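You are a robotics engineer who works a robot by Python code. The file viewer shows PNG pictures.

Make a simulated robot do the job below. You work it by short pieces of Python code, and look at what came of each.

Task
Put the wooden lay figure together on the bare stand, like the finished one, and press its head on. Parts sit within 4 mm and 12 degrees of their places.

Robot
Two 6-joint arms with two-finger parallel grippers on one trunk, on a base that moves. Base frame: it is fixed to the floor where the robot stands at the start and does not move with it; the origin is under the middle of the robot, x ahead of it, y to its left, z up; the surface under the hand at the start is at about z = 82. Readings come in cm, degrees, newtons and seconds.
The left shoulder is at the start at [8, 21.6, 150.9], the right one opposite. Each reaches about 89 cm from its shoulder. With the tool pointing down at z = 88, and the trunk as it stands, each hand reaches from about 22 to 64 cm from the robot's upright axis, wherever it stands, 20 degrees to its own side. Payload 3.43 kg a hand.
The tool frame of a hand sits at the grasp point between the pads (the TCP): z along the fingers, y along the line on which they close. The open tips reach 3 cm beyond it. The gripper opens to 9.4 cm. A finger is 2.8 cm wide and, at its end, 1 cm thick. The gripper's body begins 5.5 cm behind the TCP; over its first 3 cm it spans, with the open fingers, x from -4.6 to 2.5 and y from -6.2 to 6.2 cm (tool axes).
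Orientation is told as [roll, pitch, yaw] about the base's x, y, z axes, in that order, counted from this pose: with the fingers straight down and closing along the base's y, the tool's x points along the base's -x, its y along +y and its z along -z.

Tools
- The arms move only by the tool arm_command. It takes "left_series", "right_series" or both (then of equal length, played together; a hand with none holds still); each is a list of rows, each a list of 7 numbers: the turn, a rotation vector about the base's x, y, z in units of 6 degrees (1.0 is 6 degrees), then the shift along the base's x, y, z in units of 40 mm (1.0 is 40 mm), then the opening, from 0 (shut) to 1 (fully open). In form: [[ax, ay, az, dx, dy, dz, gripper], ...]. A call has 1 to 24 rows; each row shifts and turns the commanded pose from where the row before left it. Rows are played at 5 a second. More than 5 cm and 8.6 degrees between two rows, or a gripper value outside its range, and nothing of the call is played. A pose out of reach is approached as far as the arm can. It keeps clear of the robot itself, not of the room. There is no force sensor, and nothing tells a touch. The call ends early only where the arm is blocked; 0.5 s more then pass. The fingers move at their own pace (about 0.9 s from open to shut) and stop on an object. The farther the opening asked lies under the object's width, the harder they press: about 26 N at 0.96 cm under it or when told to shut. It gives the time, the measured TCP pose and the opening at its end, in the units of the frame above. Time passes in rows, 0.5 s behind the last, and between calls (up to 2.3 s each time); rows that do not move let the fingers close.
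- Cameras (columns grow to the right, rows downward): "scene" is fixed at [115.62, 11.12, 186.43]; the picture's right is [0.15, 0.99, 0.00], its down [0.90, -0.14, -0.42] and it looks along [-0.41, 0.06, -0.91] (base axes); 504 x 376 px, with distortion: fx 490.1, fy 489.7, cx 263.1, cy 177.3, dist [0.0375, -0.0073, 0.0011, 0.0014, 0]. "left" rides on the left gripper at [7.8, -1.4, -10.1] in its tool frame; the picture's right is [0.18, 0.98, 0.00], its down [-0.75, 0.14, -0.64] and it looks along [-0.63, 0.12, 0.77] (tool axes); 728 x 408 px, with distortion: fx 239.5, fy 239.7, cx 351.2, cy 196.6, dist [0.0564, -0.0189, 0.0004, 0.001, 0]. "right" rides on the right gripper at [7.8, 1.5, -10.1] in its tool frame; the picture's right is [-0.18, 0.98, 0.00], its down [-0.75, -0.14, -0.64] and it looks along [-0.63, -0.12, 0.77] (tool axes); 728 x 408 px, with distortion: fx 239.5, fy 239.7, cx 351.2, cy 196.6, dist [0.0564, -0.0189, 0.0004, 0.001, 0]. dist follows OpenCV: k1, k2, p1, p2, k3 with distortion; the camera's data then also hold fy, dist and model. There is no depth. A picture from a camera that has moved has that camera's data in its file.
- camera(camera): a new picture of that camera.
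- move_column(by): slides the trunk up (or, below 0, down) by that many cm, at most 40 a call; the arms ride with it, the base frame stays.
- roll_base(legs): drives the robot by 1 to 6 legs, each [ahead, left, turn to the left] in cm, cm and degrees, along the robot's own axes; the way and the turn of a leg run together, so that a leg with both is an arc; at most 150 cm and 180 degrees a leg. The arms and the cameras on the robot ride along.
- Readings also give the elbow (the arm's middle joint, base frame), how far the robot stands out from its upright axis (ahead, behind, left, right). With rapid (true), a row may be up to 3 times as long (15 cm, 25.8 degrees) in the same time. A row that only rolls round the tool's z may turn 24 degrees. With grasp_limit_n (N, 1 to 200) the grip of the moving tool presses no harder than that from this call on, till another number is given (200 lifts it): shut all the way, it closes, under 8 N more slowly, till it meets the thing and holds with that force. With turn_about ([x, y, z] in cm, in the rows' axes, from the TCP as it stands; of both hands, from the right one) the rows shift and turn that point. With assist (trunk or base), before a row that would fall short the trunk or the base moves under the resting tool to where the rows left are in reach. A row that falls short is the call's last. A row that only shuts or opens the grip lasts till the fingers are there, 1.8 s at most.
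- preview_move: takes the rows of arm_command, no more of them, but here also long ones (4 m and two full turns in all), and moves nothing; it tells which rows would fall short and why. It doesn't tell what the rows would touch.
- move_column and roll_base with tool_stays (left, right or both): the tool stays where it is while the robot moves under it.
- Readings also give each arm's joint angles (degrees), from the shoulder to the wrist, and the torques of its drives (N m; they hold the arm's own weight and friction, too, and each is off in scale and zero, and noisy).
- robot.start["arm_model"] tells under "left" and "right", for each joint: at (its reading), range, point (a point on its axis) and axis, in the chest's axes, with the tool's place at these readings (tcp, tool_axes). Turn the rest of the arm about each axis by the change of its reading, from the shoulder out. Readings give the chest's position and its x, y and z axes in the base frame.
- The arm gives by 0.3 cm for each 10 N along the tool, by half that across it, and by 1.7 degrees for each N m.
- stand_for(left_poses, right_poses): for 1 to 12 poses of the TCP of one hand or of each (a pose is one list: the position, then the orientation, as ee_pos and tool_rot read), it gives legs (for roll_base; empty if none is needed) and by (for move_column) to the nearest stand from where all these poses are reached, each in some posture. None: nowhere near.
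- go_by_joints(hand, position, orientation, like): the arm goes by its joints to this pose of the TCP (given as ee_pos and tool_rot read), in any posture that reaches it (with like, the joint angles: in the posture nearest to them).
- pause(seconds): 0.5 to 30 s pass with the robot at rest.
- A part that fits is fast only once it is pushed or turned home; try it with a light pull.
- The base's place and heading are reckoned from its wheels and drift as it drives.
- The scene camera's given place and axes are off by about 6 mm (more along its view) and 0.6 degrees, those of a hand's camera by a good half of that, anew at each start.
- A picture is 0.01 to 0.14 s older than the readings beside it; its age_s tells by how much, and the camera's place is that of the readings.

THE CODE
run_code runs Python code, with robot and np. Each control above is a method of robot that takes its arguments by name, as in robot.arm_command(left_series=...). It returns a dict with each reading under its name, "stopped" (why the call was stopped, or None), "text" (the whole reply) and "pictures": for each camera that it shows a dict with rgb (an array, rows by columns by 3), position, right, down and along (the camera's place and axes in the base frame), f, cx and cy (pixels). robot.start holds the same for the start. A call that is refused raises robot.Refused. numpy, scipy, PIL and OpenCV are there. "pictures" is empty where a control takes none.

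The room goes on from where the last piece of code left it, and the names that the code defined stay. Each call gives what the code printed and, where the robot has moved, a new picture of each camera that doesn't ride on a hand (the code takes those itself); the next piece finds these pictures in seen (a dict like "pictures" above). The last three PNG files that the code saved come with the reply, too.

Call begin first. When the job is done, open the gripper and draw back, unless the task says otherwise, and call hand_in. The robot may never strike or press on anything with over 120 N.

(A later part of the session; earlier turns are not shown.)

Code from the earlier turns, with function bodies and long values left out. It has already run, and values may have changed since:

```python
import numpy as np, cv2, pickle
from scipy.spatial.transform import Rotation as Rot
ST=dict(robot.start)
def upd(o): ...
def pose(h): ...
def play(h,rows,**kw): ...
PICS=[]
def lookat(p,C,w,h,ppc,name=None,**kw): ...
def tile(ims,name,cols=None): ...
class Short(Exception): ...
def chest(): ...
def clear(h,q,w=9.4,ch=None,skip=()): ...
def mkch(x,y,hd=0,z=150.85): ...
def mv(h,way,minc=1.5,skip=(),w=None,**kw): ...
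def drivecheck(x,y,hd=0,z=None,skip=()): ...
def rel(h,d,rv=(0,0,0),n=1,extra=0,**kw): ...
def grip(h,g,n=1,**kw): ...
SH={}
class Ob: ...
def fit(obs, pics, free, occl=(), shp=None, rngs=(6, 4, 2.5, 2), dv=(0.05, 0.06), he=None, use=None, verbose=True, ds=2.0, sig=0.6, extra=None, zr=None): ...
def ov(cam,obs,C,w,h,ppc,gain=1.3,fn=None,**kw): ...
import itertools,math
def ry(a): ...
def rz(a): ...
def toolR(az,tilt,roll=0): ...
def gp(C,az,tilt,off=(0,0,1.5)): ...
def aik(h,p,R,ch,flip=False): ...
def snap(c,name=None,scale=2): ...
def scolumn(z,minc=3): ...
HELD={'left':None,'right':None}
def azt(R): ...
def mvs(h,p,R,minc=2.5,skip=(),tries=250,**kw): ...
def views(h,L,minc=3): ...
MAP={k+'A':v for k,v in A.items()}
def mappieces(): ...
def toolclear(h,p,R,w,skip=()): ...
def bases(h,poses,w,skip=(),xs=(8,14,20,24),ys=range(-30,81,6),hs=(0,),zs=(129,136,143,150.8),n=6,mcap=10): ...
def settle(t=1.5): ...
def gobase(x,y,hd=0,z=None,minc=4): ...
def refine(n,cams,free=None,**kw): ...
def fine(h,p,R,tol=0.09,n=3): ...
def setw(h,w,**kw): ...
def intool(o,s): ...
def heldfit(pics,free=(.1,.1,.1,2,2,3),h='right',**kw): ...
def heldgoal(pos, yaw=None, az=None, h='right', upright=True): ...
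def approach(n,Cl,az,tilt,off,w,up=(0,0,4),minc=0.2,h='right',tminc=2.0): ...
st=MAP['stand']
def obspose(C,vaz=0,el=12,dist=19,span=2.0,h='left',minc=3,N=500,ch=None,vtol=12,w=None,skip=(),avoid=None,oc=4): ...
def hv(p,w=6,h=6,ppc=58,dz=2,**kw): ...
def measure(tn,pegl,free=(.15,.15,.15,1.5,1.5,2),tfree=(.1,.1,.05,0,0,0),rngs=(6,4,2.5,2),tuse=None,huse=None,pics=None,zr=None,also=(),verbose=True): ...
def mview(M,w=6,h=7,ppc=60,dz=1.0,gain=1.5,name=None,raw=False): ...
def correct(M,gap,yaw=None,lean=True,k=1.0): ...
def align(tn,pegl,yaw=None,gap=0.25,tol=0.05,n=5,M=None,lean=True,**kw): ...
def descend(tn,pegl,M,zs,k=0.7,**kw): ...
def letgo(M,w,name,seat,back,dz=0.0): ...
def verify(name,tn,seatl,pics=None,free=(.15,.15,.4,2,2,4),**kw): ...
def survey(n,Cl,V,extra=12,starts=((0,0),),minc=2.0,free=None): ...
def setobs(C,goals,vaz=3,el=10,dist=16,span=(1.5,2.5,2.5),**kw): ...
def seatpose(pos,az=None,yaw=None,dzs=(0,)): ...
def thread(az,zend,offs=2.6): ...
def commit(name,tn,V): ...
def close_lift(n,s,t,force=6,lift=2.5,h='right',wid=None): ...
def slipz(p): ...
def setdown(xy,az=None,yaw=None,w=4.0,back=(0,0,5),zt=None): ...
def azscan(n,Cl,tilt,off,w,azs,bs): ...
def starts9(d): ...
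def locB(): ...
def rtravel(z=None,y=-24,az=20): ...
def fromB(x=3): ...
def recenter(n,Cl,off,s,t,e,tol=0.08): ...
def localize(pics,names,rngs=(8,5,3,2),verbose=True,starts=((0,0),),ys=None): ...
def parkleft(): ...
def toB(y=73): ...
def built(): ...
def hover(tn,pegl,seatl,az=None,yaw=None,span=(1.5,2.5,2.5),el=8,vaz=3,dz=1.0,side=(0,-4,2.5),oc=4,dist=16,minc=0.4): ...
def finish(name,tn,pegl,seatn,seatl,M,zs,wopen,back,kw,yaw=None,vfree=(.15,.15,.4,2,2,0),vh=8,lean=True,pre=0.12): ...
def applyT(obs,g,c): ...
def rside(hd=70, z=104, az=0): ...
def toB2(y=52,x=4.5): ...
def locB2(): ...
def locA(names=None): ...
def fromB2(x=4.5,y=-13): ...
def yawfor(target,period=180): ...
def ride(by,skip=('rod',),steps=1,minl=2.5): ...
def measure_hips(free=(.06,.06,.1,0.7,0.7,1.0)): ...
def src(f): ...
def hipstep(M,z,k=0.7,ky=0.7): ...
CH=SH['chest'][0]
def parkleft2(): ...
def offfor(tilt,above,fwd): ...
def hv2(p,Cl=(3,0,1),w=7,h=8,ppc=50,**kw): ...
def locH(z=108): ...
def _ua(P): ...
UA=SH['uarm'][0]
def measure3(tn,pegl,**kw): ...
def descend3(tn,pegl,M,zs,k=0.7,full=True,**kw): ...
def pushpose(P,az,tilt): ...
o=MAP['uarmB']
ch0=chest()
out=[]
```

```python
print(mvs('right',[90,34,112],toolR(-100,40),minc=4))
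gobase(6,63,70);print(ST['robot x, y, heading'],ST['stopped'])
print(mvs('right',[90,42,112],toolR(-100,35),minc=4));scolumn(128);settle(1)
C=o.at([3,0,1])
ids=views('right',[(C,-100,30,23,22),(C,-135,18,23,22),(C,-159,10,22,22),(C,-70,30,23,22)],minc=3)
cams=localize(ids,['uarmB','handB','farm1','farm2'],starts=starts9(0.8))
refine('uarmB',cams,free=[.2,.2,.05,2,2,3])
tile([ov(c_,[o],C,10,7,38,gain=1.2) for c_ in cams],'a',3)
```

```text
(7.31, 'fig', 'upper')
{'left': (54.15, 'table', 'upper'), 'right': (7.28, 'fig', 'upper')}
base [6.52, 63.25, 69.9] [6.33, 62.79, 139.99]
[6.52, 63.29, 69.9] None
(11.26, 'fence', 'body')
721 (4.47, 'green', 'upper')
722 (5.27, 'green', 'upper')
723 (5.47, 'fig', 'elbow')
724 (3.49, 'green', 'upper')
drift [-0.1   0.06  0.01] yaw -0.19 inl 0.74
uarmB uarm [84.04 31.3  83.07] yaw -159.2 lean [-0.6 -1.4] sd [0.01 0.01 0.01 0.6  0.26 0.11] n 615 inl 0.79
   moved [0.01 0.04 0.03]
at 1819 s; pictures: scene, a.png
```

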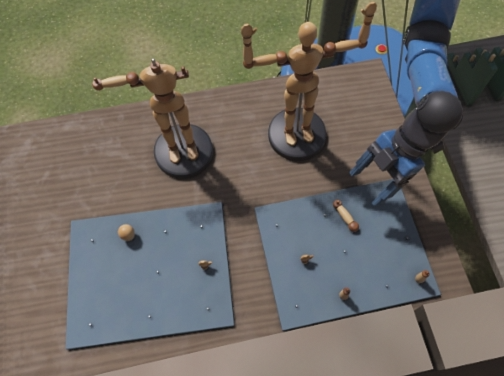

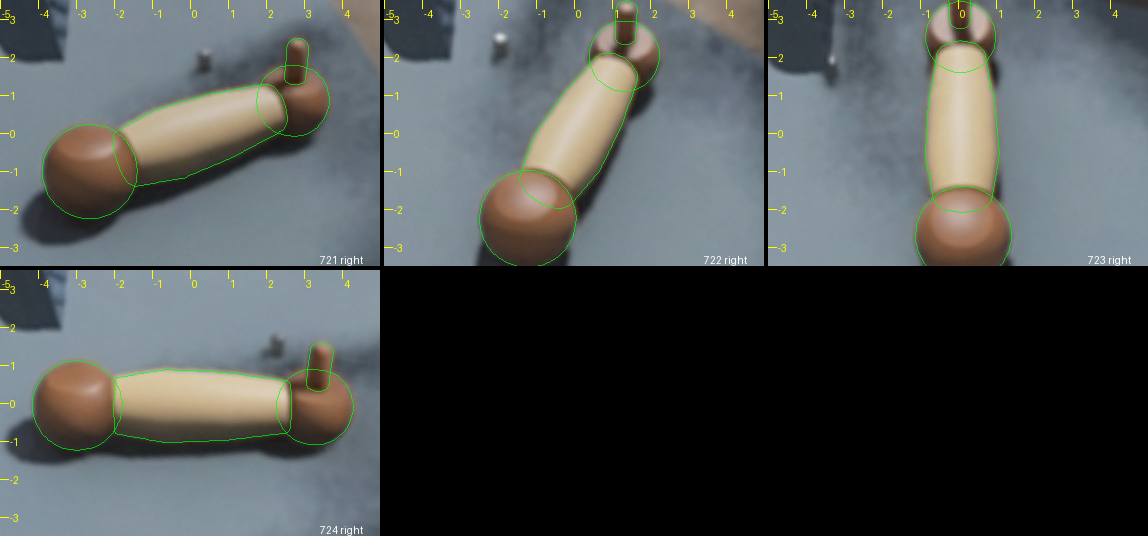

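```python
Cl=[2.8,0,1.0];tl=8;off=offfor(tl,0.7,1.3);print(off)
p_,R_=gp(o.at(Cl),o.yaw,tl,off);print(aik('right',p_,R_,chest()));print(mvs('right',p_+[0,0,7],R_,minc=2.5));setw('right',3.3)
s,t,e=approach('uarmB',Cl,o.yaw,tl,off,3.3,up=(0,0,4),minc=0.15)
s,t,e=recenter('uarmB',Cl,off,s,t,e)
print(t,azt(s['tR']),toolclear('right',*pose('right'),3.3)[:3])
tile([ov(s,[t],t.at([3,0,1]),9,8,60)],'a',1)
```

```text
(np.float64(0.015230339963912654), 0, np.float64(2.487737383128986))
(array([ 99.75,  55.14,   0.  ,  34.55,  -6.2 , -94.76, 129.08]), np.float64(7.249047523873827))
(3.9, 'green', 'upper')
at grasp [(0.31, 'trayB', 'finger'), (0.7, 'uarmB', 'finger'), (1.31, 'table', 'finger')]
pre (2.86, 'uarmB', 'finger')
down [(0.29, 'trayB', 'finger'), (0.7, 'uarmB', 'finger'), (1.29, 'table', 'finger')]
pose err [0.05 0.05 0.05] part in tool - wanted [ 0.03 -0.02 -0.05] inl 0.67
uarm [84.03 31.27 83.07] yaw -159.4 lean [-0.6 -1.4] (np.float64(-159.13608170486646), np.float64(7.967819870619862)) [(0.33, 'trayB', 'finger'), (0.67, 'uarmB', 'finger'), (1.33, 'table', 'finger')]
at 1828 s; pictures: scene, a.png
```

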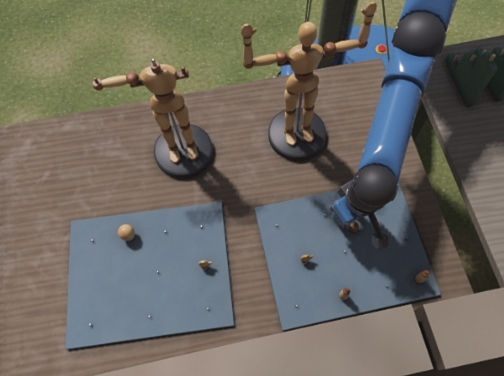

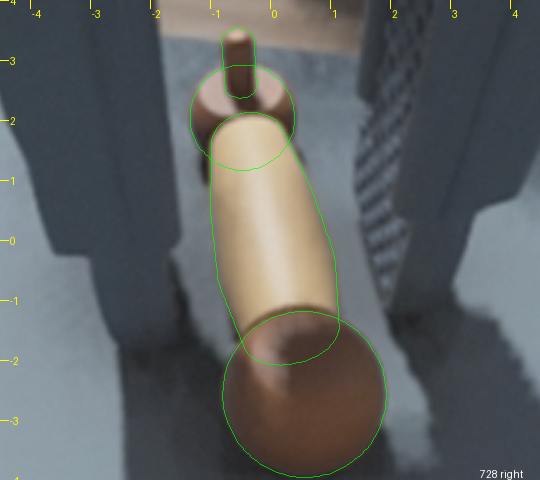

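```python
s1,s2=close_lift('uarmB',s,t,wid=1.25,lift=3)
rel('right',[0,0,7],n=6,extra=1);s3=snap('right')
H0=HELD['right'].copy();H0.name='uarmB'
heldfit([s2,s3],dv=(0,0),free=(.08,.08,.08,1,1,1));HELD['right']=H0
tile([hv2(p) for p in (s1,s2,s3)],'a',3)
```

```text
width 1.77 1.77
held uarm [83.9  31.26 85.99] yaw -159.8 lean [-0.6 -2.7] shift [-0.07 -0.01 -0.05] sd [0.02 0.01 0.02 0.52 0.26 0.09] inl 0.78
at 1834 s; pictures: scene, a.png
```

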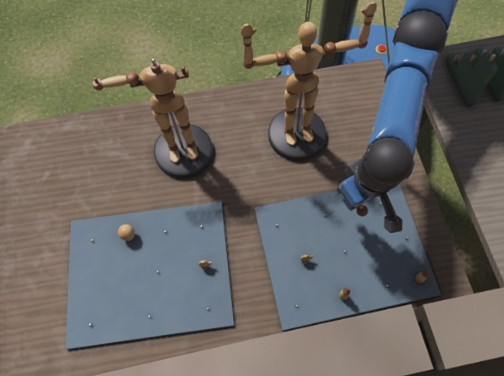

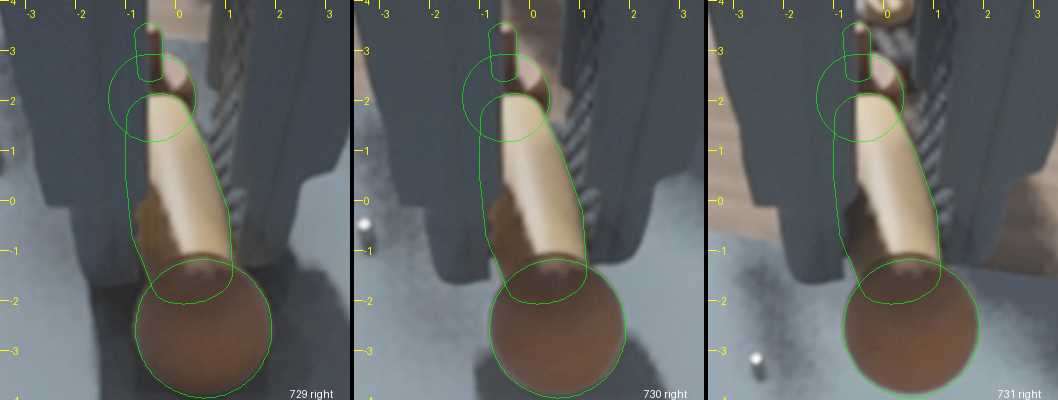

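```python
print(mvs('right',[89,43,100],toolR(-100,8),minc=3))
scolumn(140);gobase(4.5,53,70)
print(pose('right')[0])
def rposeopt(cands,minc=2.5,m0=3):
    for p_,R_ in cands:
        if aik('right',np.array(p_,float),R_,chest())[1]>m0:
            try: return mvs('right',p_,R_,minc=minc)
            except Short as e: print(e)
    raise Short('none')
print(rposeopt([([x_,50,z_],toolR(-25,8)) for z_ in(108,104,100) for x_ in(82,86,78)]))
try: print(rside())
except Short as e: print(e)
print(pose('right')[0],drivecheck(-24,53,70))
```

```text
(4.35, 'fig', 'elbow')
{'left': (53.86, 'table', 'upper'), 'right': (2.02, 'fig', 'upper')}
Traceback (most recent call last):
  File "code190", line 2, in <module>
    scolumn(140);gobase(4.5,53,70)
                 ~~~~~~^^^^^^^^^^^
  File "code42", line 13, in gobase
    sdrive(x,y,hd,minc)
    ~~~~~~^^^^^^^^^^^^^
  File "code29", line 18, in sdrive
    if min(v[0] for v in c.values())<minc: raise Short('drive clearance')
                                           ^^^^^^^^^^^^^^^^^^^^^^^^^^^^^^
Short: drive clearance
at 1839 s; pictures: scene
```

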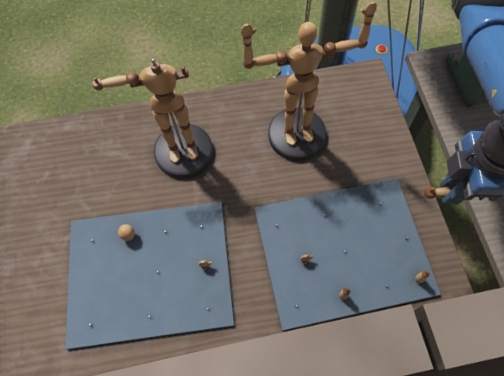

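```python
scolumn(150.8);print(pose('right')[0])
print(drivecheck(-24,63,70),drivecheck(-24,60,70))
p0=pose('right')[0]
print(rposeopt([([x_,54,z_],toolR(-40,8)) for z_ in(118,114,110) for x_ in(84,88,80)]))
print(pose('right')[0],drivecheck(-24,63,70),drivecheck(-24,58,70))
```

```text
[ 88.91  43.12 122.63]
{'left': (56.89, 'green', 'upper'), 'right': (2.59, 'fig', 'held')} {'left': (56.89, 'green', 'upper'), 'right': (-0.4, 'fig', 'held')}
Traceback (most recent call last):
  File "code191", line 4, in <module>
    print(rposeopt([([x_,54,z_],toolR(-40,8)) for z_ in(118,114,110) for x_ in(84,88,80)]))
          ^^^^^^^^
NameError: name 'rposeopt' is not defined
at 1840 s; pictures: scene
```

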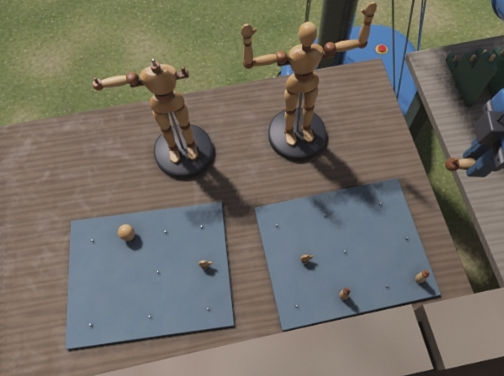

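```python
def rposeopt(cands,minc=2.5,m0=3):
    for p_,R_ in cands:
        if aik('right',np.array(p_,float),R_,chest())[1]>m0:
            try: return mvs('right',p_,R_,minc=minc)
            except Short as e: print(e)
    raise Short('none')
print(rposeopt([([x_,56,z_],toolR(-40,8)) for z_ in(118,114,110) for x_ in(84,88,80)]))
print(pose('right')[0],drivecheck(-24,63,70),drivecheck(-24,58,70))
```

```text
(13.79, 'fence', 'body')
[ 88.16  56.13 114.03] {'left': (56.97, 'green', 'upper'), 'right': (12.9, 'green', 'held')} {'left': (56.97, 'green', 'upper'), 'right': (9.41, 'fig', 'body')}
at 1844 s; pictures: scene
```

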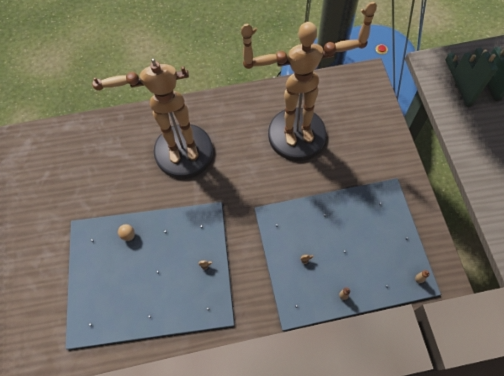

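```python
gobase(-24,61,70)
print(rside(z=108))
c_=chest()[0];gobase(c_[0],c_[1],0);print(rtravel(z=108));gobase(-24,-10);gobase(-5,-10)
cams=locH(104)
print(st,MAP['chest'],ST['right_gripper_width'])
tile([ov(c_,[MAP[n] for n in built()],st.at([0,0,16]),24,36,13) for c_ in cams]+[hv2(cams[0])],'a',3)
```

```text
{'left': (56.97, 'green', 'upper'), 'right': (12.26, 'fig', 'body')}
base [-23.92, 60.97, 70.2] [-23.33, 60.74, 150.46]
(5.53, 'green', 'finger')
{'left': (55.21, 'green', 'upper'), 'right': (5.51, 'green', 'finger')}
base [-23.59, 60.42, 0.5] [-23.94, 60.62, 150.46]
(22.84, 'table', 'held')
{'left': (54.09, 'green', 'upper'), 'right': (21.08, 'pelvis', 'held')}
base [-25.06, -8.37, -0.5] [-25.17, -8.25, 150.44]
{'left': (41.22, 'table', 'upper'), 'right': (15.52, 'uarmR', 'body')}
base [-6.17, -10.16, -0.4] [-6.34, -10.19, 150.52]
drift [ 1.3   1.62 -0.03] yaw -0.38 inl 0.85
stand [58.7  -1.72 84.2 ] yaw 1.2 lean [0. 0.] chest [ 58.68  -1.61 108.11] yaw 0.7 lean [ 0.1 -0. ] 1.75
at 1876 s; pictures: scene, a.png
```

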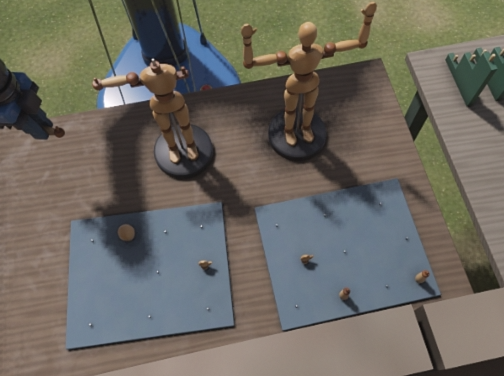

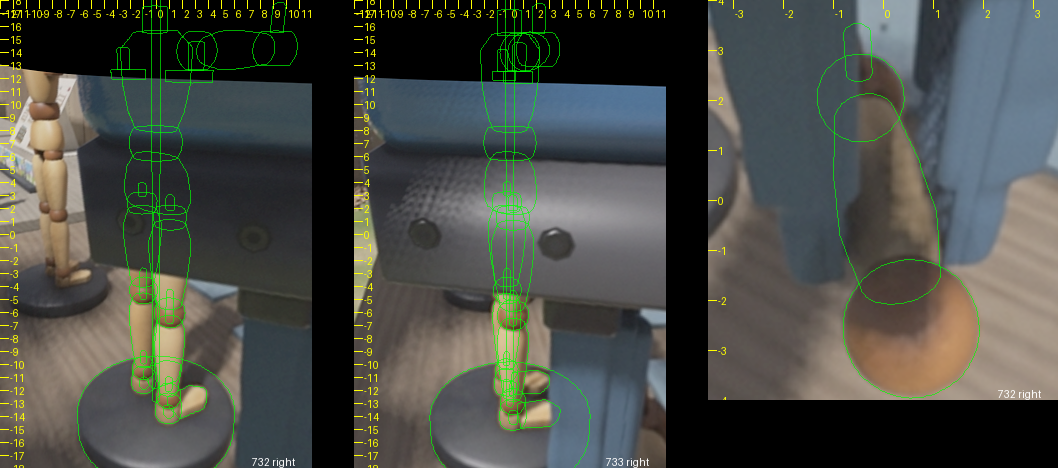

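```python
ch_=MAP['chest'];PL=[0,CH['yp'],CH['T']];SL=[0,CH['yp'],CH['zs']]
pk=ch_.at(PL)
for d_ in ([0,-22,8],[0,0,7],[0,0,3],[0,0,-1.6]):
    g=heldgoal(pk+d_,yaw=ch_.yaw+90,upright=False);print(d_,g[0],aik('right',*g,chest())[1],toolclear('right',*g,3.4)[:2])
```

```text
[0, -22, 8] [ 58.56 -16.4  124.94] -8.232005136145887 [(7.62, 'uarmR', 'finger')]
[0, 0, 7] [ 58.56   5.6  123.94] 11.142225511931898 [(6.63, 'fig', 'finger'), (7.37, 'rod', 'finger')]
[0, 0, 3] [ 58.56   5.6  119.94] 6.980852422681565 [(3.86, 'chest', 'finger'), (5.67, 'neck', 'finger')]
[0, 0, -1.6] [ 58.56   5.6  115.34] -3.543938927602367 [(1.36, 'chest', 'finger'), (4.59, 'fig', 'box')]
at 1876 s; pictures: none, as the robot has not moved
```

```python
G=[heldgoal(pk+d_,yaw=ch_.yaw+90,upright=True) for d_ in ([0,0,5],[0,0,1],[0,0,-1.7])]
print([np.round(aik('right',*g,chest())[0]) for g in G],azt(G[0][1]));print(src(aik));print(robot.start['arm_model']['right']['range'])
for r_ in bases('right',G,3.4,xs=(-14,-10,-6,-2,2),ys=range(-20,8,3),zs=(142,146,150.5),n=8,mcap=20): print(r_)
```

```text
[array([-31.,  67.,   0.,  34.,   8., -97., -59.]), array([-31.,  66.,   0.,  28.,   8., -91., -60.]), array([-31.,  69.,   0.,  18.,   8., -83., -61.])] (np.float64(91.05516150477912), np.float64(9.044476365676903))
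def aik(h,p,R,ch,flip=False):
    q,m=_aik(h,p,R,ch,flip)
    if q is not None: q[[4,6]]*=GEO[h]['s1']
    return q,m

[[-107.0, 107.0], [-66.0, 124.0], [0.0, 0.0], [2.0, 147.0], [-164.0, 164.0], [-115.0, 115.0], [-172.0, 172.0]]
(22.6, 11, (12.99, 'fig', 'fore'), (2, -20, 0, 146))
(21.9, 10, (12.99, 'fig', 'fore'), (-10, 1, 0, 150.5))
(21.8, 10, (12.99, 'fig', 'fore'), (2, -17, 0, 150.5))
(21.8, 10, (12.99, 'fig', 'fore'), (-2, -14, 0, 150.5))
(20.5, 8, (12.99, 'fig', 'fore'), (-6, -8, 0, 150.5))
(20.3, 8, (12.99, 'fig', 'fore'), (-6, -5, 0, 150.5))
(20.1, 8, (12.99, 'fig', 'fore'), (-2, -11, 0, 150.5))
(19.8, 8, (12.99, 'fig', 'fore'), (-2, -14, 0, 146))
at 1876 s; pictures: none, as the robot has not moved
```

```python
for b_ in((-2,-14),(-2,-12),(0,-14),(-3,-12),(-1,-15)): print(b_,[round(aik('right',*g,mkch(*b_,0,150.5))[1]) for g in G])
gobase(-2,-14,0);cams=locH(104);ch_=MAP['chest'];pk=ch_.at(PL)
G=[heldgoal(pk+d_,yaw=ch_.yaw+90,upright=True) for d_ in ([0,0,4],[0,0,1],[0,0,-1.7])];print([round(aik('right',*g,chest())[1]) for g in G])
print(mvs('right',*G[0],minc=2.8))
s=snap('right');tile([ov(s,[MAP[n] for n in built()]+[HELD['right']],ch_.at([0,3,6]),18,16,30)],'a',1)
```

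```text
(-2, -14) [13, 14, 10]
(-2, -12) [10, 15, 18]
(0, -14) [9, 14, 18]
(-3, -12) [12, 16, 12]
(-1, -15) [12, 15, 11]
{'left': (40.76, 'table', 'upper'), 'right': (10.11, 'uarmR', 'box')}
base [-1.99, -14.07, 0.2] [-1.58, -14.25, 150.51]
drift [-0.04  0.09 -0.03] yaw 0.27 inl 0.83
[14, 14, 10]
(2.89, 'uarmR', 'finger')
at 1889 s; pictures: scene, a.png
```

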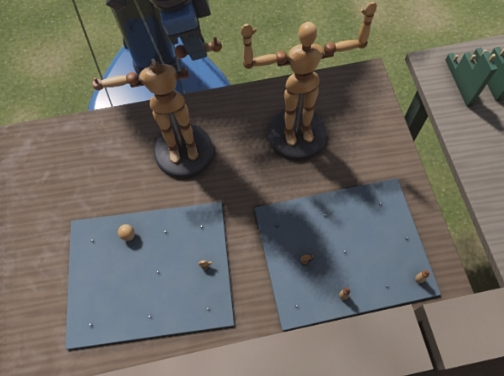

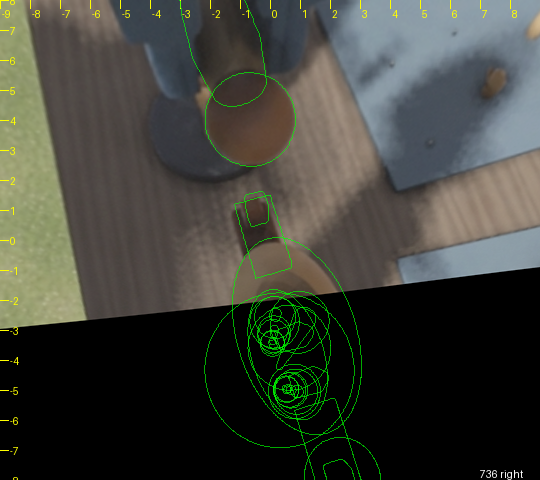

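```python
cand={}
for vaz in (0,40,-35):
    try:
        r_=obspose(pk+[0,2,0.3],vaz=vaz,el=0,dist=17,span=(1.5,5.5,2.6),avoid=G,oc=3.5,vtol=8);cand[vaz]=r_;print(vaz,r_[0],azt(r_[1]),r_[2])
    except Short as e: print(vaz,e)
```

```text
0 [ 50.05  10.57 117.64] (np.float64(21.93348838742184), np.float64(70.73413593354178)) (1, -1, 19.2, 11)
40 [ 50.75  -4.78 116.69] (np.float64(12.961252011108584), np.float64(73.64260097984487)) (36, -4, 23.7, 10)
-35 [ 50.39   5.52 115.51] (np.float64(-61.73883158695045), np.float64(66.8991116835645)) (-34, -5, 18.6, 18)
at 1889 s; pictures: none, as the robot has not moved
```

```python
OBS=[cand[0][:2],cand[-35][:2]]
print(mvs('left',*OBS[0],minc=2.5))
a=snap('right');b_=snap('left')
T=ch_.copy();info=fit({'t':T},[a,b_],{'t':[.15,.15,.08,.3,.3,.7]},occl=[HELD['right'],MAP['neck'],MAP['uarmR']],rngs=(5,3,2),ds=1.5,sig=0.8)
print(T.pos-ch_.pos,T.yaw-ch_.yaw)
kw=dict(free=(.08,.1,.08,1.2,1.2,0.7),tfree=(.07,.07,.05,0.3,0.3,0.4),rngs=(4,2.5,1.5))
g=heldgoal(T.at(PL)+[0,0,1.0],yaw=T.yaw+90,upright=True);print(mv('right',[g],minc=0.5,step=0.8))
M=measure3('chest',PL,**kw);print(M['T'])
tile([ov(c_,M['obs'].values(),M['pk']+[0,2,0.8],12,8,42,gain=1.4) for c_ in M['cams']],'a',2)
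```

```text
(4.36, 'other', 'finger')
t chest [ 58.52  -1.69 108.17] yaw 2.1 lean [0.2 0.3] sd [0.05 0.04 0.04 0.16 0.27 0.23] n 376 inl 0.74
[-0.14 -0.17  0.06] 1.066367357974705
(0.98, 'chest', 'held')
off [ 0.   -0.1   1.19] lean [-0.7  0.4] yaw 92.4 | in-hand shift [ 0.07  0.04 -0.03] target moved [-0.07 -0.13 -0.  ] inl 0.78 0.81 sd [0.03 0.03] [0.03 0.03]
chest [ 58.58  -1.66 108.11] yaw 1.9 lean [0.1 0.4]
at 1901 s; pictures: scene, a.png
```

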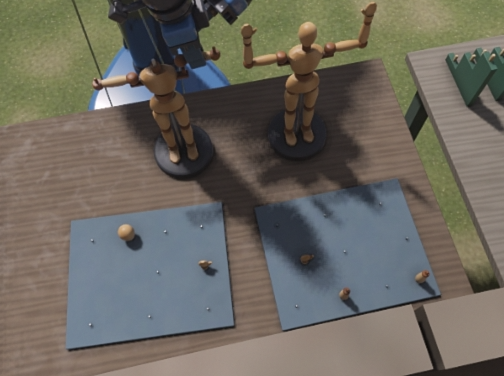

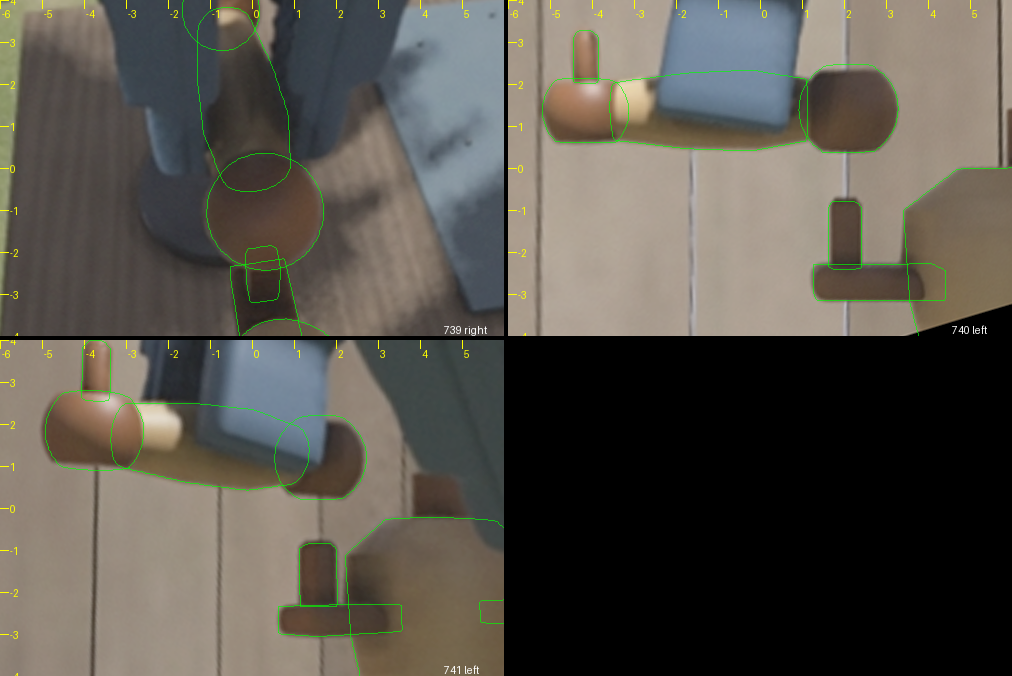

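```python
def remap(n,T):
    o_=MAP[n];Rz=rz(T.yaw-o_.yaw);p0=o_.pos.copy()
    for k,m in MAP.items():
        m.pos=np.r_[(T.pos+Rz@(m.pos-p0))[:2],m.pos[2]];m.R=Rz@m.R
remap('chest',M['T']);print(st)
correct(M,0.3,yaw=MAP['chest'].yaw+90);M=measure3('chest',PL,**kw)
if np.linalg.norm(M['off'][:2])>0.1: correct(M,0.25,yaw=MAP['chest'].yaw+90,k=0.8);M=measure3('chest',PL,**kw)
if np.linalg.norm(M['off'][:2])<0.11: M=descend3('chest',PL,M,[0.05,-0.25,-0.6],**kw)
tile([ov(c_,M['obs'].values(),M['pk']+[0,2,0.0],11,7,48,gain=1.4) for c_ in M['cams'][1:]],'a',2)
```

```text
stand [58.6  -1.77 84.2 ] yaw 2.4 lean [0. 0.]
off [0.04 0.   0.39] lean [-2.3 -0.3] yaw 92.6 | in-hand shift [ 0.01 -0.04  0.05] target moved [-0.01 -0.02 -0.02] inl 0.72 0.83 sd [0.03 0.03] [0.03 0.03]
off [ 0.03  0.06 -0.01] lean [-3.9 -0.3] yaw 92.6 | in-hand shift [ 0.04  0.02 -0.02] target moved [ 0.03 -0.02  0.02] inl 0.79 0.84 sd [0.03 0.03] [0.03 0.03]
off [ 0.06 -0.01 -0.24] lean [-5.4 -0.2] yaw 92.7 | in-hand shift [ 0.02  0.01 -0.01] target moved [0.01 0.   0.01] inl 0.80 0.86 sd [0.03 0.03] [0.03 0.03]
off [ 0.06 -0.   -0.5 ] lean [-6.4  0.9] yaw 92.7 | in-hand shift [ 0.03 -0.    0.  ] target moved [-0.02  0.   -0.  ] inl 0.87 0.76 sd [0.03 0.03] [0.03 0.03]
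at 1920 s; pictures: scene, a.png
```

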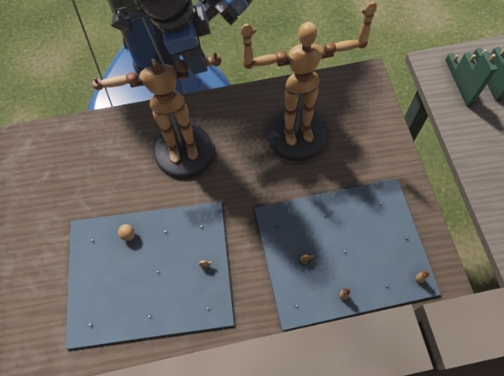

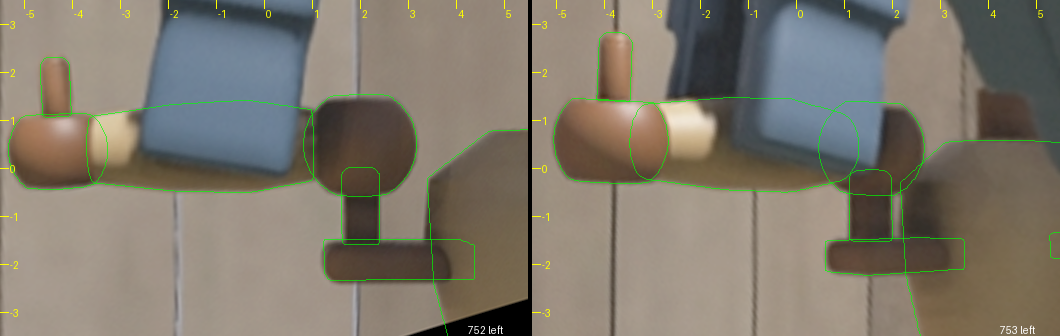

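```python
pics=[PICS[751],PICS[752],PICS[753]]
for r0 in (0,-4,-8):
    w=Ob('uarm',M['w'].pos,R=ry(r0)@rz(M['w'].yaw))
    info=fit({'h':w},pics,{'h':[.08,.1,.08,2,6,1]},occl=[MAP['chest']],rngs=(4,2.5,1.5,1.5),ds=1.0,sig=0.8)
tile([ov(c_,[w],w.at([6.2,0,1.5]),4,4,85,gain=1.4) for c_ in info['cams']]+[lookat(c_,w.at([6.2,0,1.5]),4,4,85,gain=1.4) for c_ in info['cams']]+[lookat(c_,w.at([0,0,0.7]),4,4,85,gain=1.9) for c_ in info['cams']],'a',3)
```

```text
h uarm [ 58.46   3.08 113.05] yaw 92.5 lean [-7.5  0.8] sd [0.03 0.03 0.03 0.1  0.54 0.14] n 769 inl 0.86
h uarm [ 58.46   3.08 113.05] yaw 92.5 lean [-7.6  0.8] sd [0.03 0.03 0.03 0.1  0.55 0.14] n 769 inl 0.86
h uarm [ 58.46   3.08 113.05] yaw 92.6 lean [-7.2  0.8] sd [0.03 0.03 0.03 0.1  0.54 0.15] n 764 inl 0.87
at 1920 s; pictures: a.png
```

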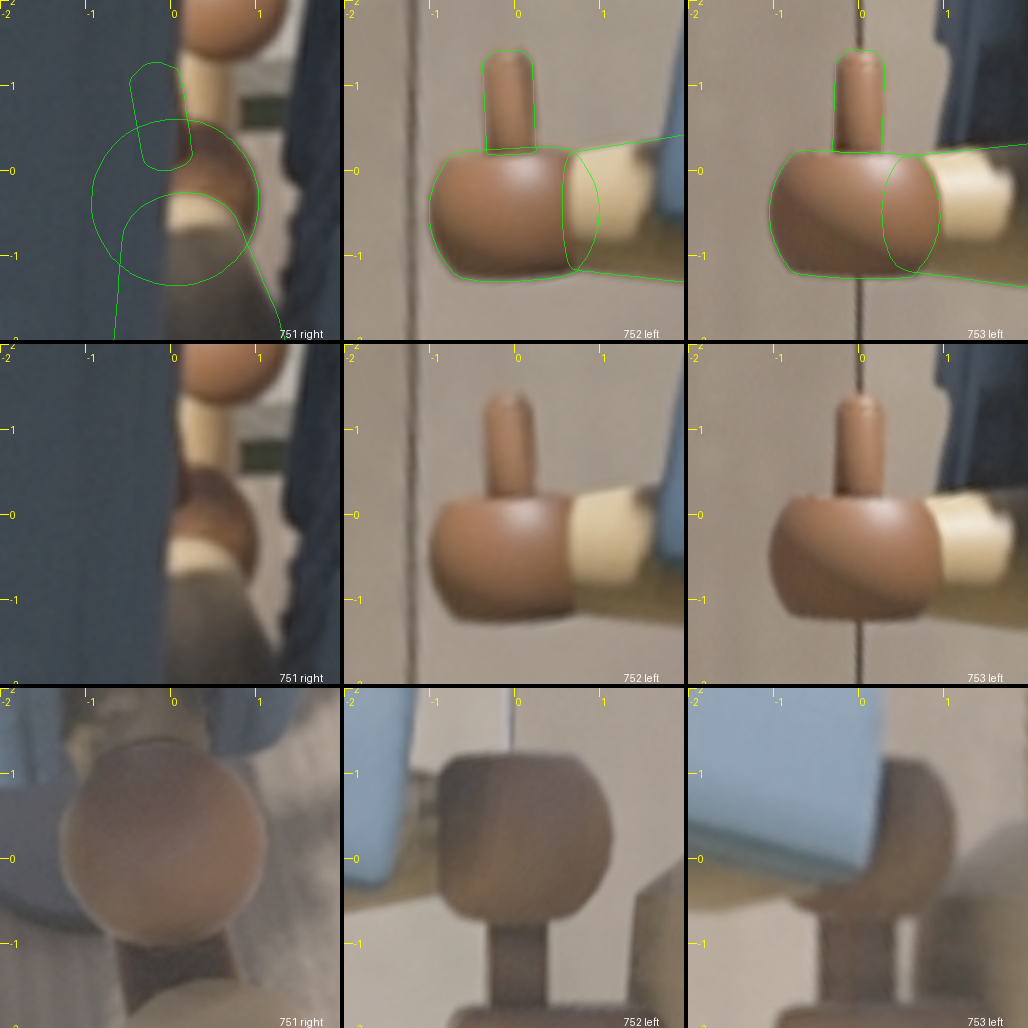

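```python
Hn=intool(w,info['cams'][0]);Hn.name='uarmB';HELD['right']=Hn
kw=dict(free=(.08,.1,.08,1.5,3.5,0.7),tfree=(.07,.07,.05,0.3,0.3,0.4),rngs=(4,2.5,1.5))
M=measure('chest',PL,pics=pics,**kw)
p0,R0=pose('right');Rn=Rot.from_rotvec(np.cross(M['w'].R[:,2],[0,0,1])).as_matrix()@R0
print(aik('right',p0+[0.4,0,0],Rn,chest())[1],aik('right',p0+[0.4,0,-1.2],Rn,chest())[1])
correct(M,M['off'][2],yaw=None,k=0.6)
M=measure3('chest',PL,**kw);print(M['T'])
tile([ov(c_,M['obs'].values(),M['pk']+[0,2,0.0],11,7,48,gain=1.4) for c_ in M['cams'][1:]],'a',2)
```

```text
off [ 0.08 -0.   -0.49] lean [-7.1  0.8] yaw 92.5 | in-hand shift [-0.01 -0.   -0.  ] target moved [-0.02 -0.   -0.  ] inl 0.86 0.75 sd [0.03 0.03] [0.03 0.03]
-99 -99
off [ 0.02 -0.01 -0.58] lean [-2.7  0.2] yaw 92.0 | in-hand shift [ 0.01 -0.03  0.05] target moved [-0.01  0.03  0.03] inl 0.80 0.73 sd [0.03 0.03] [0.03 0.03]
chest [ 58.58  -1.63 108.14] yaw 2.5 lean [0.2 0.5]
at 1926 s; pictures: scene, a.png
```

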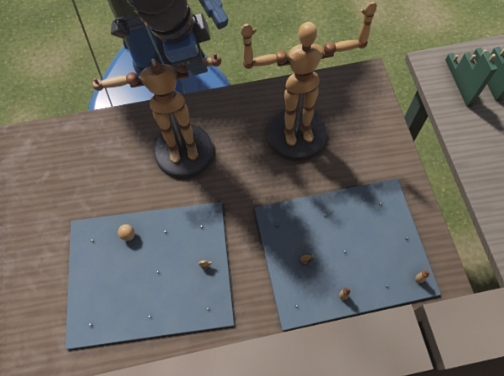

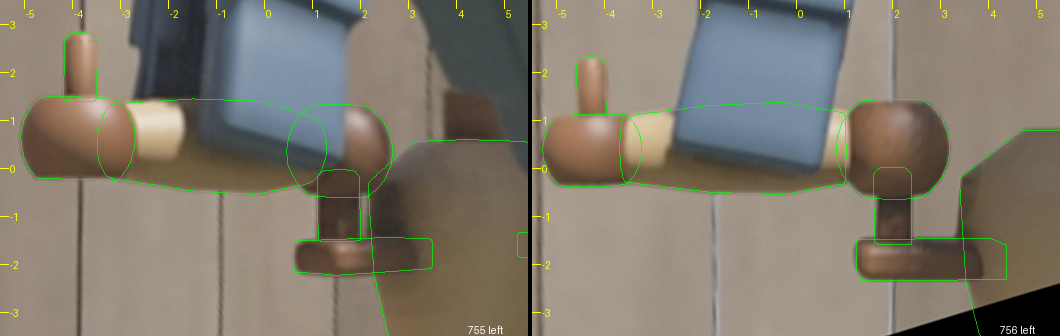

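```python
p1,R1=pose('right');print(p1-p0,np.degrees(Rot.from_matrix(R1@R0.T).as_rotvec()),ST['right_joint angles'],chest()[0],ST['right hand out of reach, approached as far as the arm can'] if 'right hand out of reach, approached as far as the arm can' in ST else None)
print(aik('right',p1,R1,chest()))
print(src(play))
```

```text
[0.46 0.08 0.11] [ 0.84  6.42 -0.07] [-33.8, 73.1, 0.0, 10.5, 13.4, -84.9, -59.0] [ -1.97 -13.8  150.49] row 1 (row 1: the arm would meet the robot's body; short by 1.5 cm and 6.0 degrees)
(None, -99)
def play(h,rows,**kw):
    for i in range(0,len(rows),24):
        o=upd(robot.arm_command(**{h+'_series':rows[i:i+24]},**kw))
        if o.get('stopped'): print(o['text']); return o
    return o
at 1926 s; pictures: none, as the robot has not moved
```

```python
p0=pose('right')[0];upd(robot.move_column(by=-0.25));settle(0.7);print(pose('right')[0]-p0)
M=measure('chest',PL,**kw)
if M['off'][2]>-0.9:
    p0=pose('right')[0];upd(robot.move_column(by=float(max(-0.3,-1.02-M['off'][2]))));settle(0.7);print(pose('right')[0]-p0)
M=measure3('chest',PL,**kw);print(M['T'])
tile([ov(c_,M['obs'].values(),M['pk']+[0,2,-0.3],11,7,48,gain=1.4) for c_ in M['cams'][1:]],'a',2)
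```

```text
[-0.01 -0.23 -0.46]
off [-0.01 -0.01 -0.88] lean [-1.3  0.4] yaw 92.1 | in-hand shift [-0.04 -0.03  0.05] target moved [ 0.02 -0.05  0.  ] inl 0.77 0.76 sd [0.03 0.03] [0.04 0.03]
[0.04 0.14 0.08]
off [ 0.01 -0.02 -1.  ] lean [-1.4  0.4] yaw 92.0 | in-hand shift [-0.    0.02 -0.04] target moved [ 0.01 -0.04  0.04] inl 0.81 0.72 sd [0.03 0.03] [0.03 0.03]
chest [ 58.6   -1.7  108.16] yaw 2.3 lean [0.2 0.2]
at 1932 s; pictures: scene, a.png
```

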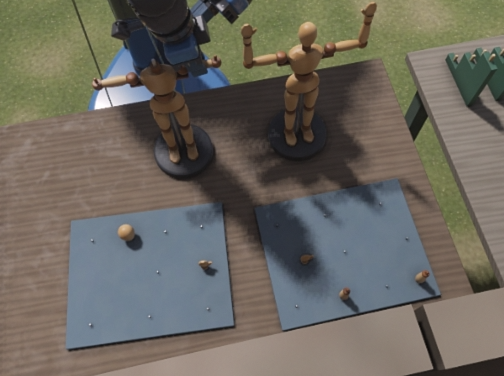

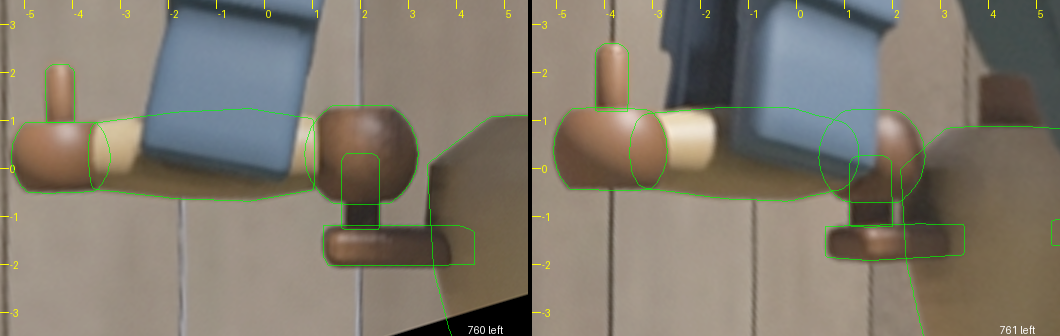

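```python
setw('right',3.4);rel('right',[0,0,0],n=2);MAP['uarmL']=Ob('uarm',M['w'].pos+(MAP['chest'].pos-M['T'].pos),R=M['w'].R);HELD['right']=None
rel('right',[0,-0.4,4.0],n=6,extra=1)
mvs('left',*OBS[0],minc=2.3)
V=verify('uarmL','chest',SL,free=(.1,.1,.4,2,2,2));commit('uarmL','chest',V)
ims=[ov(c_,V['obs'].values(),V['pk']+[0,2,1],11,7,48,gain=1.4) for c_ in V['cams']]
grip('right',0,grasp_limit_n=10)
u=MAP['uarmL'];Ptop=MAP['chest'].at([0,CH['yp']-0.1,0]);Ptop[2]=u.pos[2]+2*UA['zc'];print(Ptop)
az_=MAP['chest'].yaw+90
pp,Rp=pushpose(Ptop,az_,28)
print(toolclear('right',pp-[0,0,0.7],Rp,0,skip=('uarmL',))[:4],[aik('right',pp+[0,0,z_],Rp,chest())[1] for z_ in (2,-0.7)])
tile(ims,'a',2)
```

```text
seat error [-0.01 -0.02  0.45] lean [-0.6  1.6] yaw 92.7 inl 0.75 0.62 z 112.48
[ 58.43   2.94 114.46]
[(0.17, 'chest', 'finger'), (2.29, 'neck', 'finger'), (2.35, 'rod', 'finger'), (6.23, 'waist', 'finger')] [np.float64(15.89207705829223), np.float64(19.243554143225012)]
at 1941 s; pictures: scene, a.png
```

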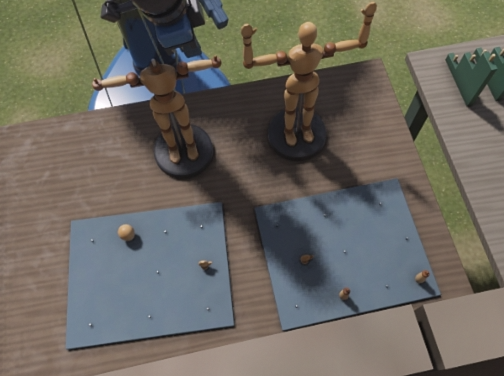

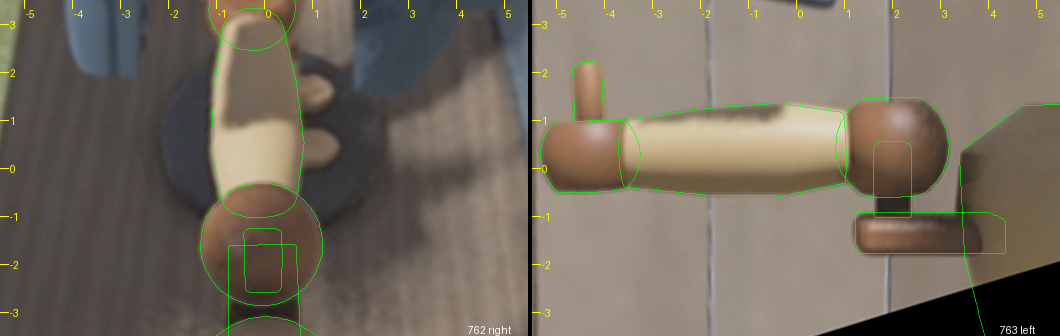

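```python
print(mv('right',[(pp+[0,0,2.2],Rp)],minc=0.8,step=1.0))
s,d=fine('right',pp+[0,0,0.4],Rp,n=3);print(d)
b_=snap('left')
tile([ov(c_,[u,MAP['chest']],Ptop+[0,0,-0.5],8,6,64,gain=1.4) for c_ in (s,b_)],'a',2)
```

```text
(2.16, 'uarmL', 'finger')
[-0.   -0.04 -0.01]
at 1945 s; pictures: scene, a.png
```

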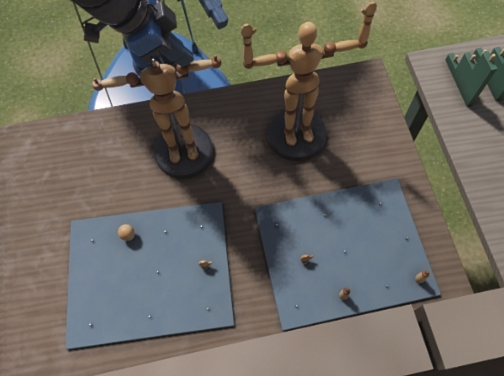

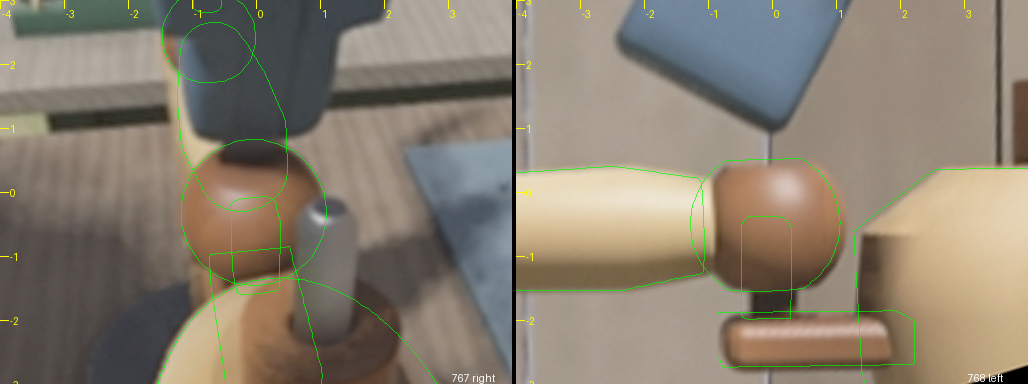

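```python
ims=[]
for dz in (0.7,0.33):
    rel('right',[0,0,-dz],n=int(dz/0.15)+1,extra=2);b_=snap('left');print(pose('right')[0]-pp,ST['right_joint torques'])
    ims.append(ov(b_,[u,MAP['chest']],Ptop+[0,1,-1],9,5,58,gain=1.4))
rel('right',[0,0,1.0],n=4);rel('right',[0,0,3.5],n=4);setw('right',5,grasp_limit_n=200)
MAP['uarmL'].pos[2]-=0.45
V=verify('uarmL','chest',SL,free=(.1,.1,.3,2,2,2));print(V['T'])
tile(ims+[ov(c_,V['obs'].values(),V['pk']+[0,2,1],11,6,47,gain=1.4) for c_ in V['cams']],'a',2)
```

```text
[ 0.03 -0.11 -0.53] [-0.23, 19.62, -1.37, 6.49, 0.55, 0.47, -0.04]
[-0.03  0.01 -0.7 ] [-0.31, 17.89, -1.4, 5.67, 0.32, 0.32, -0.02]
seat error [-0.06 -0.04 -0.03] lean [0.7 1. ] yaw 92.3 inl 0.79 0.68 z 112.00
chest [ 58.56  -1.71 108.12] yaw 1.9 lean [ 0.1 -0. ]
at 1951 s; pictures: scene, a.png
```

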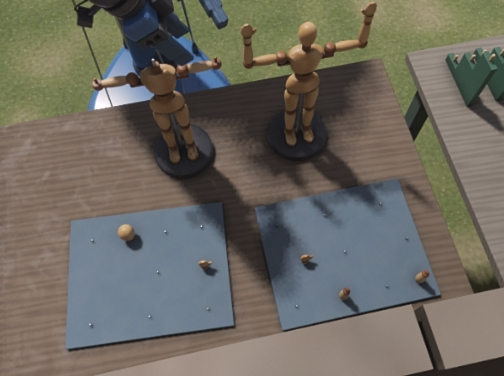

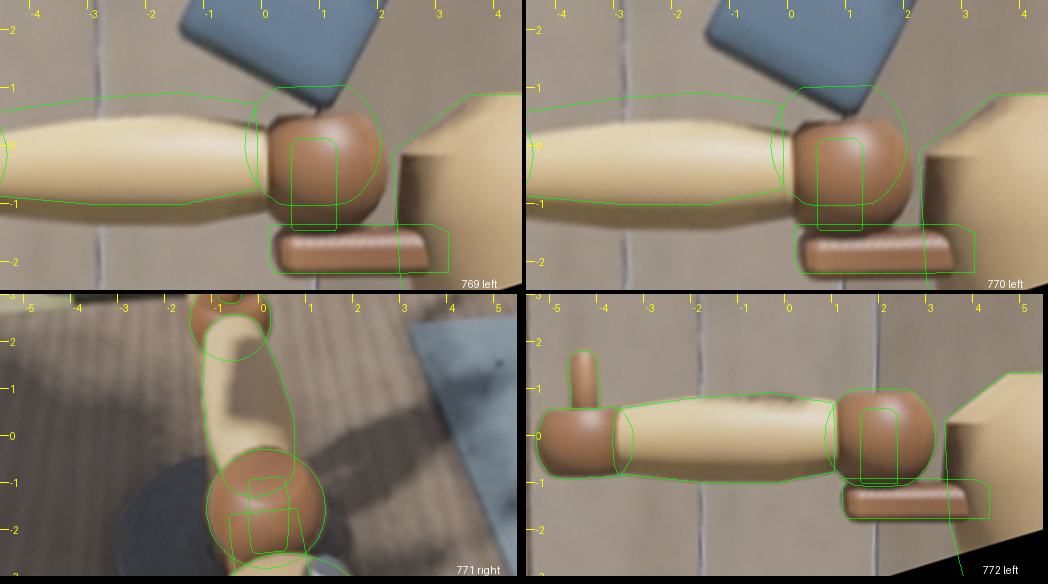

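```python
commit('uarmL','chest',V)
p0,R0=pose('right');print(mvs('right',p0+[0,0,4],R0,minc=2))
print(parkleft2())
print(mvs('right',[56,-24,122],toolR(80,40),minc=3))
print(rtravel(z=112,y=-30))
cams=toB2()
print(mvs('right',[80,46,111],toolR(-30,42),minc=4));scolumn(128);settle(1)
b0=(*ST['robot x, y, heading'],128)
for n in('farm1','farm2'):
    print(n,MAP[n]);azscan(n,[0,0,2.6],45,(0,0,1.7),3.4,(-75,-60,-45,-30,-15,0),[b0,(*b0[:3],122),(*b0[:3],134),(9,50,70,128),(9,46,70,128)])
```

```text
(6.0, 'rod', 'finger')
mv miss [ 0.05  0.42 -0.3 ] 0.14736255859471
(6.39, 'uarmL', 'finger')
(4.74, 'rod', 'finger')
mv miss [-0.47 -0.   -0.3 ] 0.6155599348525479
(11.74, 'uarmR', 'finger')
{'left': (38.55, 'table', 'upper'), 'right': (26.69, 'table', 'finger')}
base [-24.05, -9.41, -0.7] [-24.62, -9.48, 150.18]
{'left': (54.13, 'green', 'upper'), 'right': (29.08, 'table', 'finger')}
base [-24.56, 50.31, -0.3] [-24.55, 50.43, 150.17]
{'left': (51.27, 'table', 'upper'), 'right': (14.14, 'green', 'finger')}
base [-24.31, 50.15, 69.7] [-24.71, 50.01, 140.2]
{'left': (72.75, 'table', 'upper'), 'right': (11.25, 'green', 'body')}
base [-14.51, 51.67, 69.8] [-14.49, 51.83, 140.34]
drift [-0.55 -0.78 -0.02] yaw -0.13 inl 0.79
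{'left': (55.14, 'table', 'upper'), 'right': (8.19, 'fig', 'body')}
base [3.63, 52.53, 70.0] [4.16, 52.36, 140.29]
(9.49, 'green', 'upper')
farm1 farm [98.32 26.61 83.04] yaw -0.8 lean [0. 0.]
-75 [(-0.16, 'farm2', 'cam'), (0.77, 'trayB', 'finger')] ['-', '-', '-', '-', (0, (1.37, 'fig'))]
-60 [(0.77, 'trayB', 'finger'), (3.65, 'farm2', 'cam')] ['-', '-', '-', (22, (4.96, 'fig')), (25, (3.41, 'fig'))]
-45 [(0.77, 'trayB', 'finger'), (5.97, 'handB', 'body')] ['-', (18, (7.33, 'fig')), '-', (24, (6.69, 'fig')), (28, (5.39, 'fig'))]
-30 [(0.77, 'trayB', 'finger'), (4.33, 'handB', 'body')] [(13, (3.87, 'fig')), (20, (7.79, 'fig')), '-', (20, (7.42, 'fig')), (25, (5.74, 'fig'))]
-15 [(0.77, 'trayB', 'finger'), (2.78, 'handB', 'body')] [(15, (3.17, 'fig')), (16, (5.26, 'fig')), '-', (16, (5.11, 'fig')), (20, (3.69, 'fig'))]
0 [(0.77, 'trayB', 'finger'), (2.46, 'handB', 'body')] [(7, (0.26, 'fig')), (12, (2.66, 'fig')), '-', (12, (2.7, 'fig')), (16, (1.37, 'fig'))]
farm2 farm [97.71 43.11 83.04] yaw -0.8 lean [0. 0.]
-75 [(0.77, 'trayB', 'finger'), (6.62, 'fence', 'body')] ['-', '-', '-', (3, (11.24, 'fence')), '-']
-60 [(0.77, 'trayB', 'finger'), (8.16, 'fence', 'body')] ['-', (12, (7.18, 'green')), '-', (27, (8.75, 'green')), (25, (8.41, 'fig'))]
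-45 [(0.77, 'trayB', 'finger'), (8.82, 'fence', 'finger')] [(18, (8.43, 'green')), (30, (8.28, 'green')), '-', (40, (9.87, 'green')), (39, (9.57, 'fig'))]
-30 [(0.77, 'trayB', 'finger'), (9.05, 'fence', 'finger')] [(30, (9.7, 'green')), (35, (8.05, 'table')), (15, (10.04, 'fig')), (38, (8.94, 'table')), (42, (9.03, 'table'))]
-15 [(0.77, 'trayB', 'finger'), (9.46, 'fence', 'finger')] [(31, (10.91, 'green')), (31, (7.3, 'table')), (22, (9.49, 'fig')), (34, (8.35, 'table')), (38, (8.33, 'table'))]
0 [(0.77, 'trayB', 'finger'), (10.03, 'fence', 'finger')] [(27, (10.96, 'table')), (27, (7.31, 'table')), (22, (7.74, 'fig')), (29, (8.3, 'table')), (34, (8.16, 'table'))]
at 2007 s; pictures: scene
```

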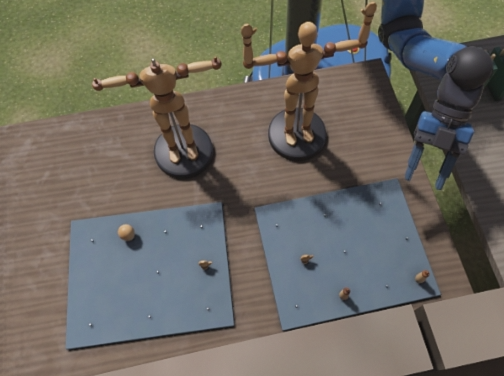

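```python
scolumn(125);settle(1);grip('right',1)
o=MAP['farm2'];C=o.at([0,0,4.2])
ids=views('right',[(C,-30,35,22,22),(C,-55,45,21,22),(C,0,45,21,22),(C,25,40,21,22)],minc=2.2)
cams=localize(ids,['farm1','farm2','handB'],starts=starts9(0.8),ys=0.3)
refine('farm2',cams,free=[.2,.2,.03,1,1,0]);refine('farm1',cams,free=[.2,.2,.03,0,0,0])
C=o.at([0,0,5.8])
ids2=views('right',[(C,az,tl,d_,22) for az,tl,d_ in((-45,45,15),(-22,45,15),(0,45,15),(22,45,15),(-20,10,16))],minc=1.2)
cams2=localize(ids2,['farm2'],verbose=True)
tile([ov(c_,[o],o.at([0,0,3.4]),4,8,45,gain=1.3) for c_ in cams],'a',6)
tile([lookat(c_,C,2.4,2.8,90,gain=1.4) for c_ in cams2],'b',5)
```

```text
775 (4.56, 'table', 'upper')
776 (5.54, 'farm2', 'finger')
777 (5.12, 'farm2', 'finger')
778 (5.3, 'farm2', 'finger')
drift [ 0.14 -0.15 -0.03] yaw -0.04 inl 0.78
farm2 farm [97.88 42.97 83.03] yaw -0.9 lean [-0.3 -0.2] sd [0.02 0.01 0.01 0.15 0.23 0.  ] n 514 inl 0.80
   moved [ 0.02  0.01 -0.01]
farm1 farm [98.44 26.46 82.98] yaw -0.9 lean [0. 0.] sd [0.01 0.01 0.01 0.   0.   0.  ] n 405 inl 0.76
   moved [-0.01  0.01 -0.06]
779 (2.33, 'farm2', 'finger')
780 (2.88, 'farm2', 'finger')
781 (2.7, 'farm2', 'finger')
782 (2.87, 'farm2', 'finger')
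skip [97.85 42.95 88.83] -20 10 [98.2  41.25 93.82] goal out of reach None -99
drift [-0.01 -0.03  0.01] yaw -0.00 inl 0.72
at 2026 s; pictures: scene, a.png, b.png
```

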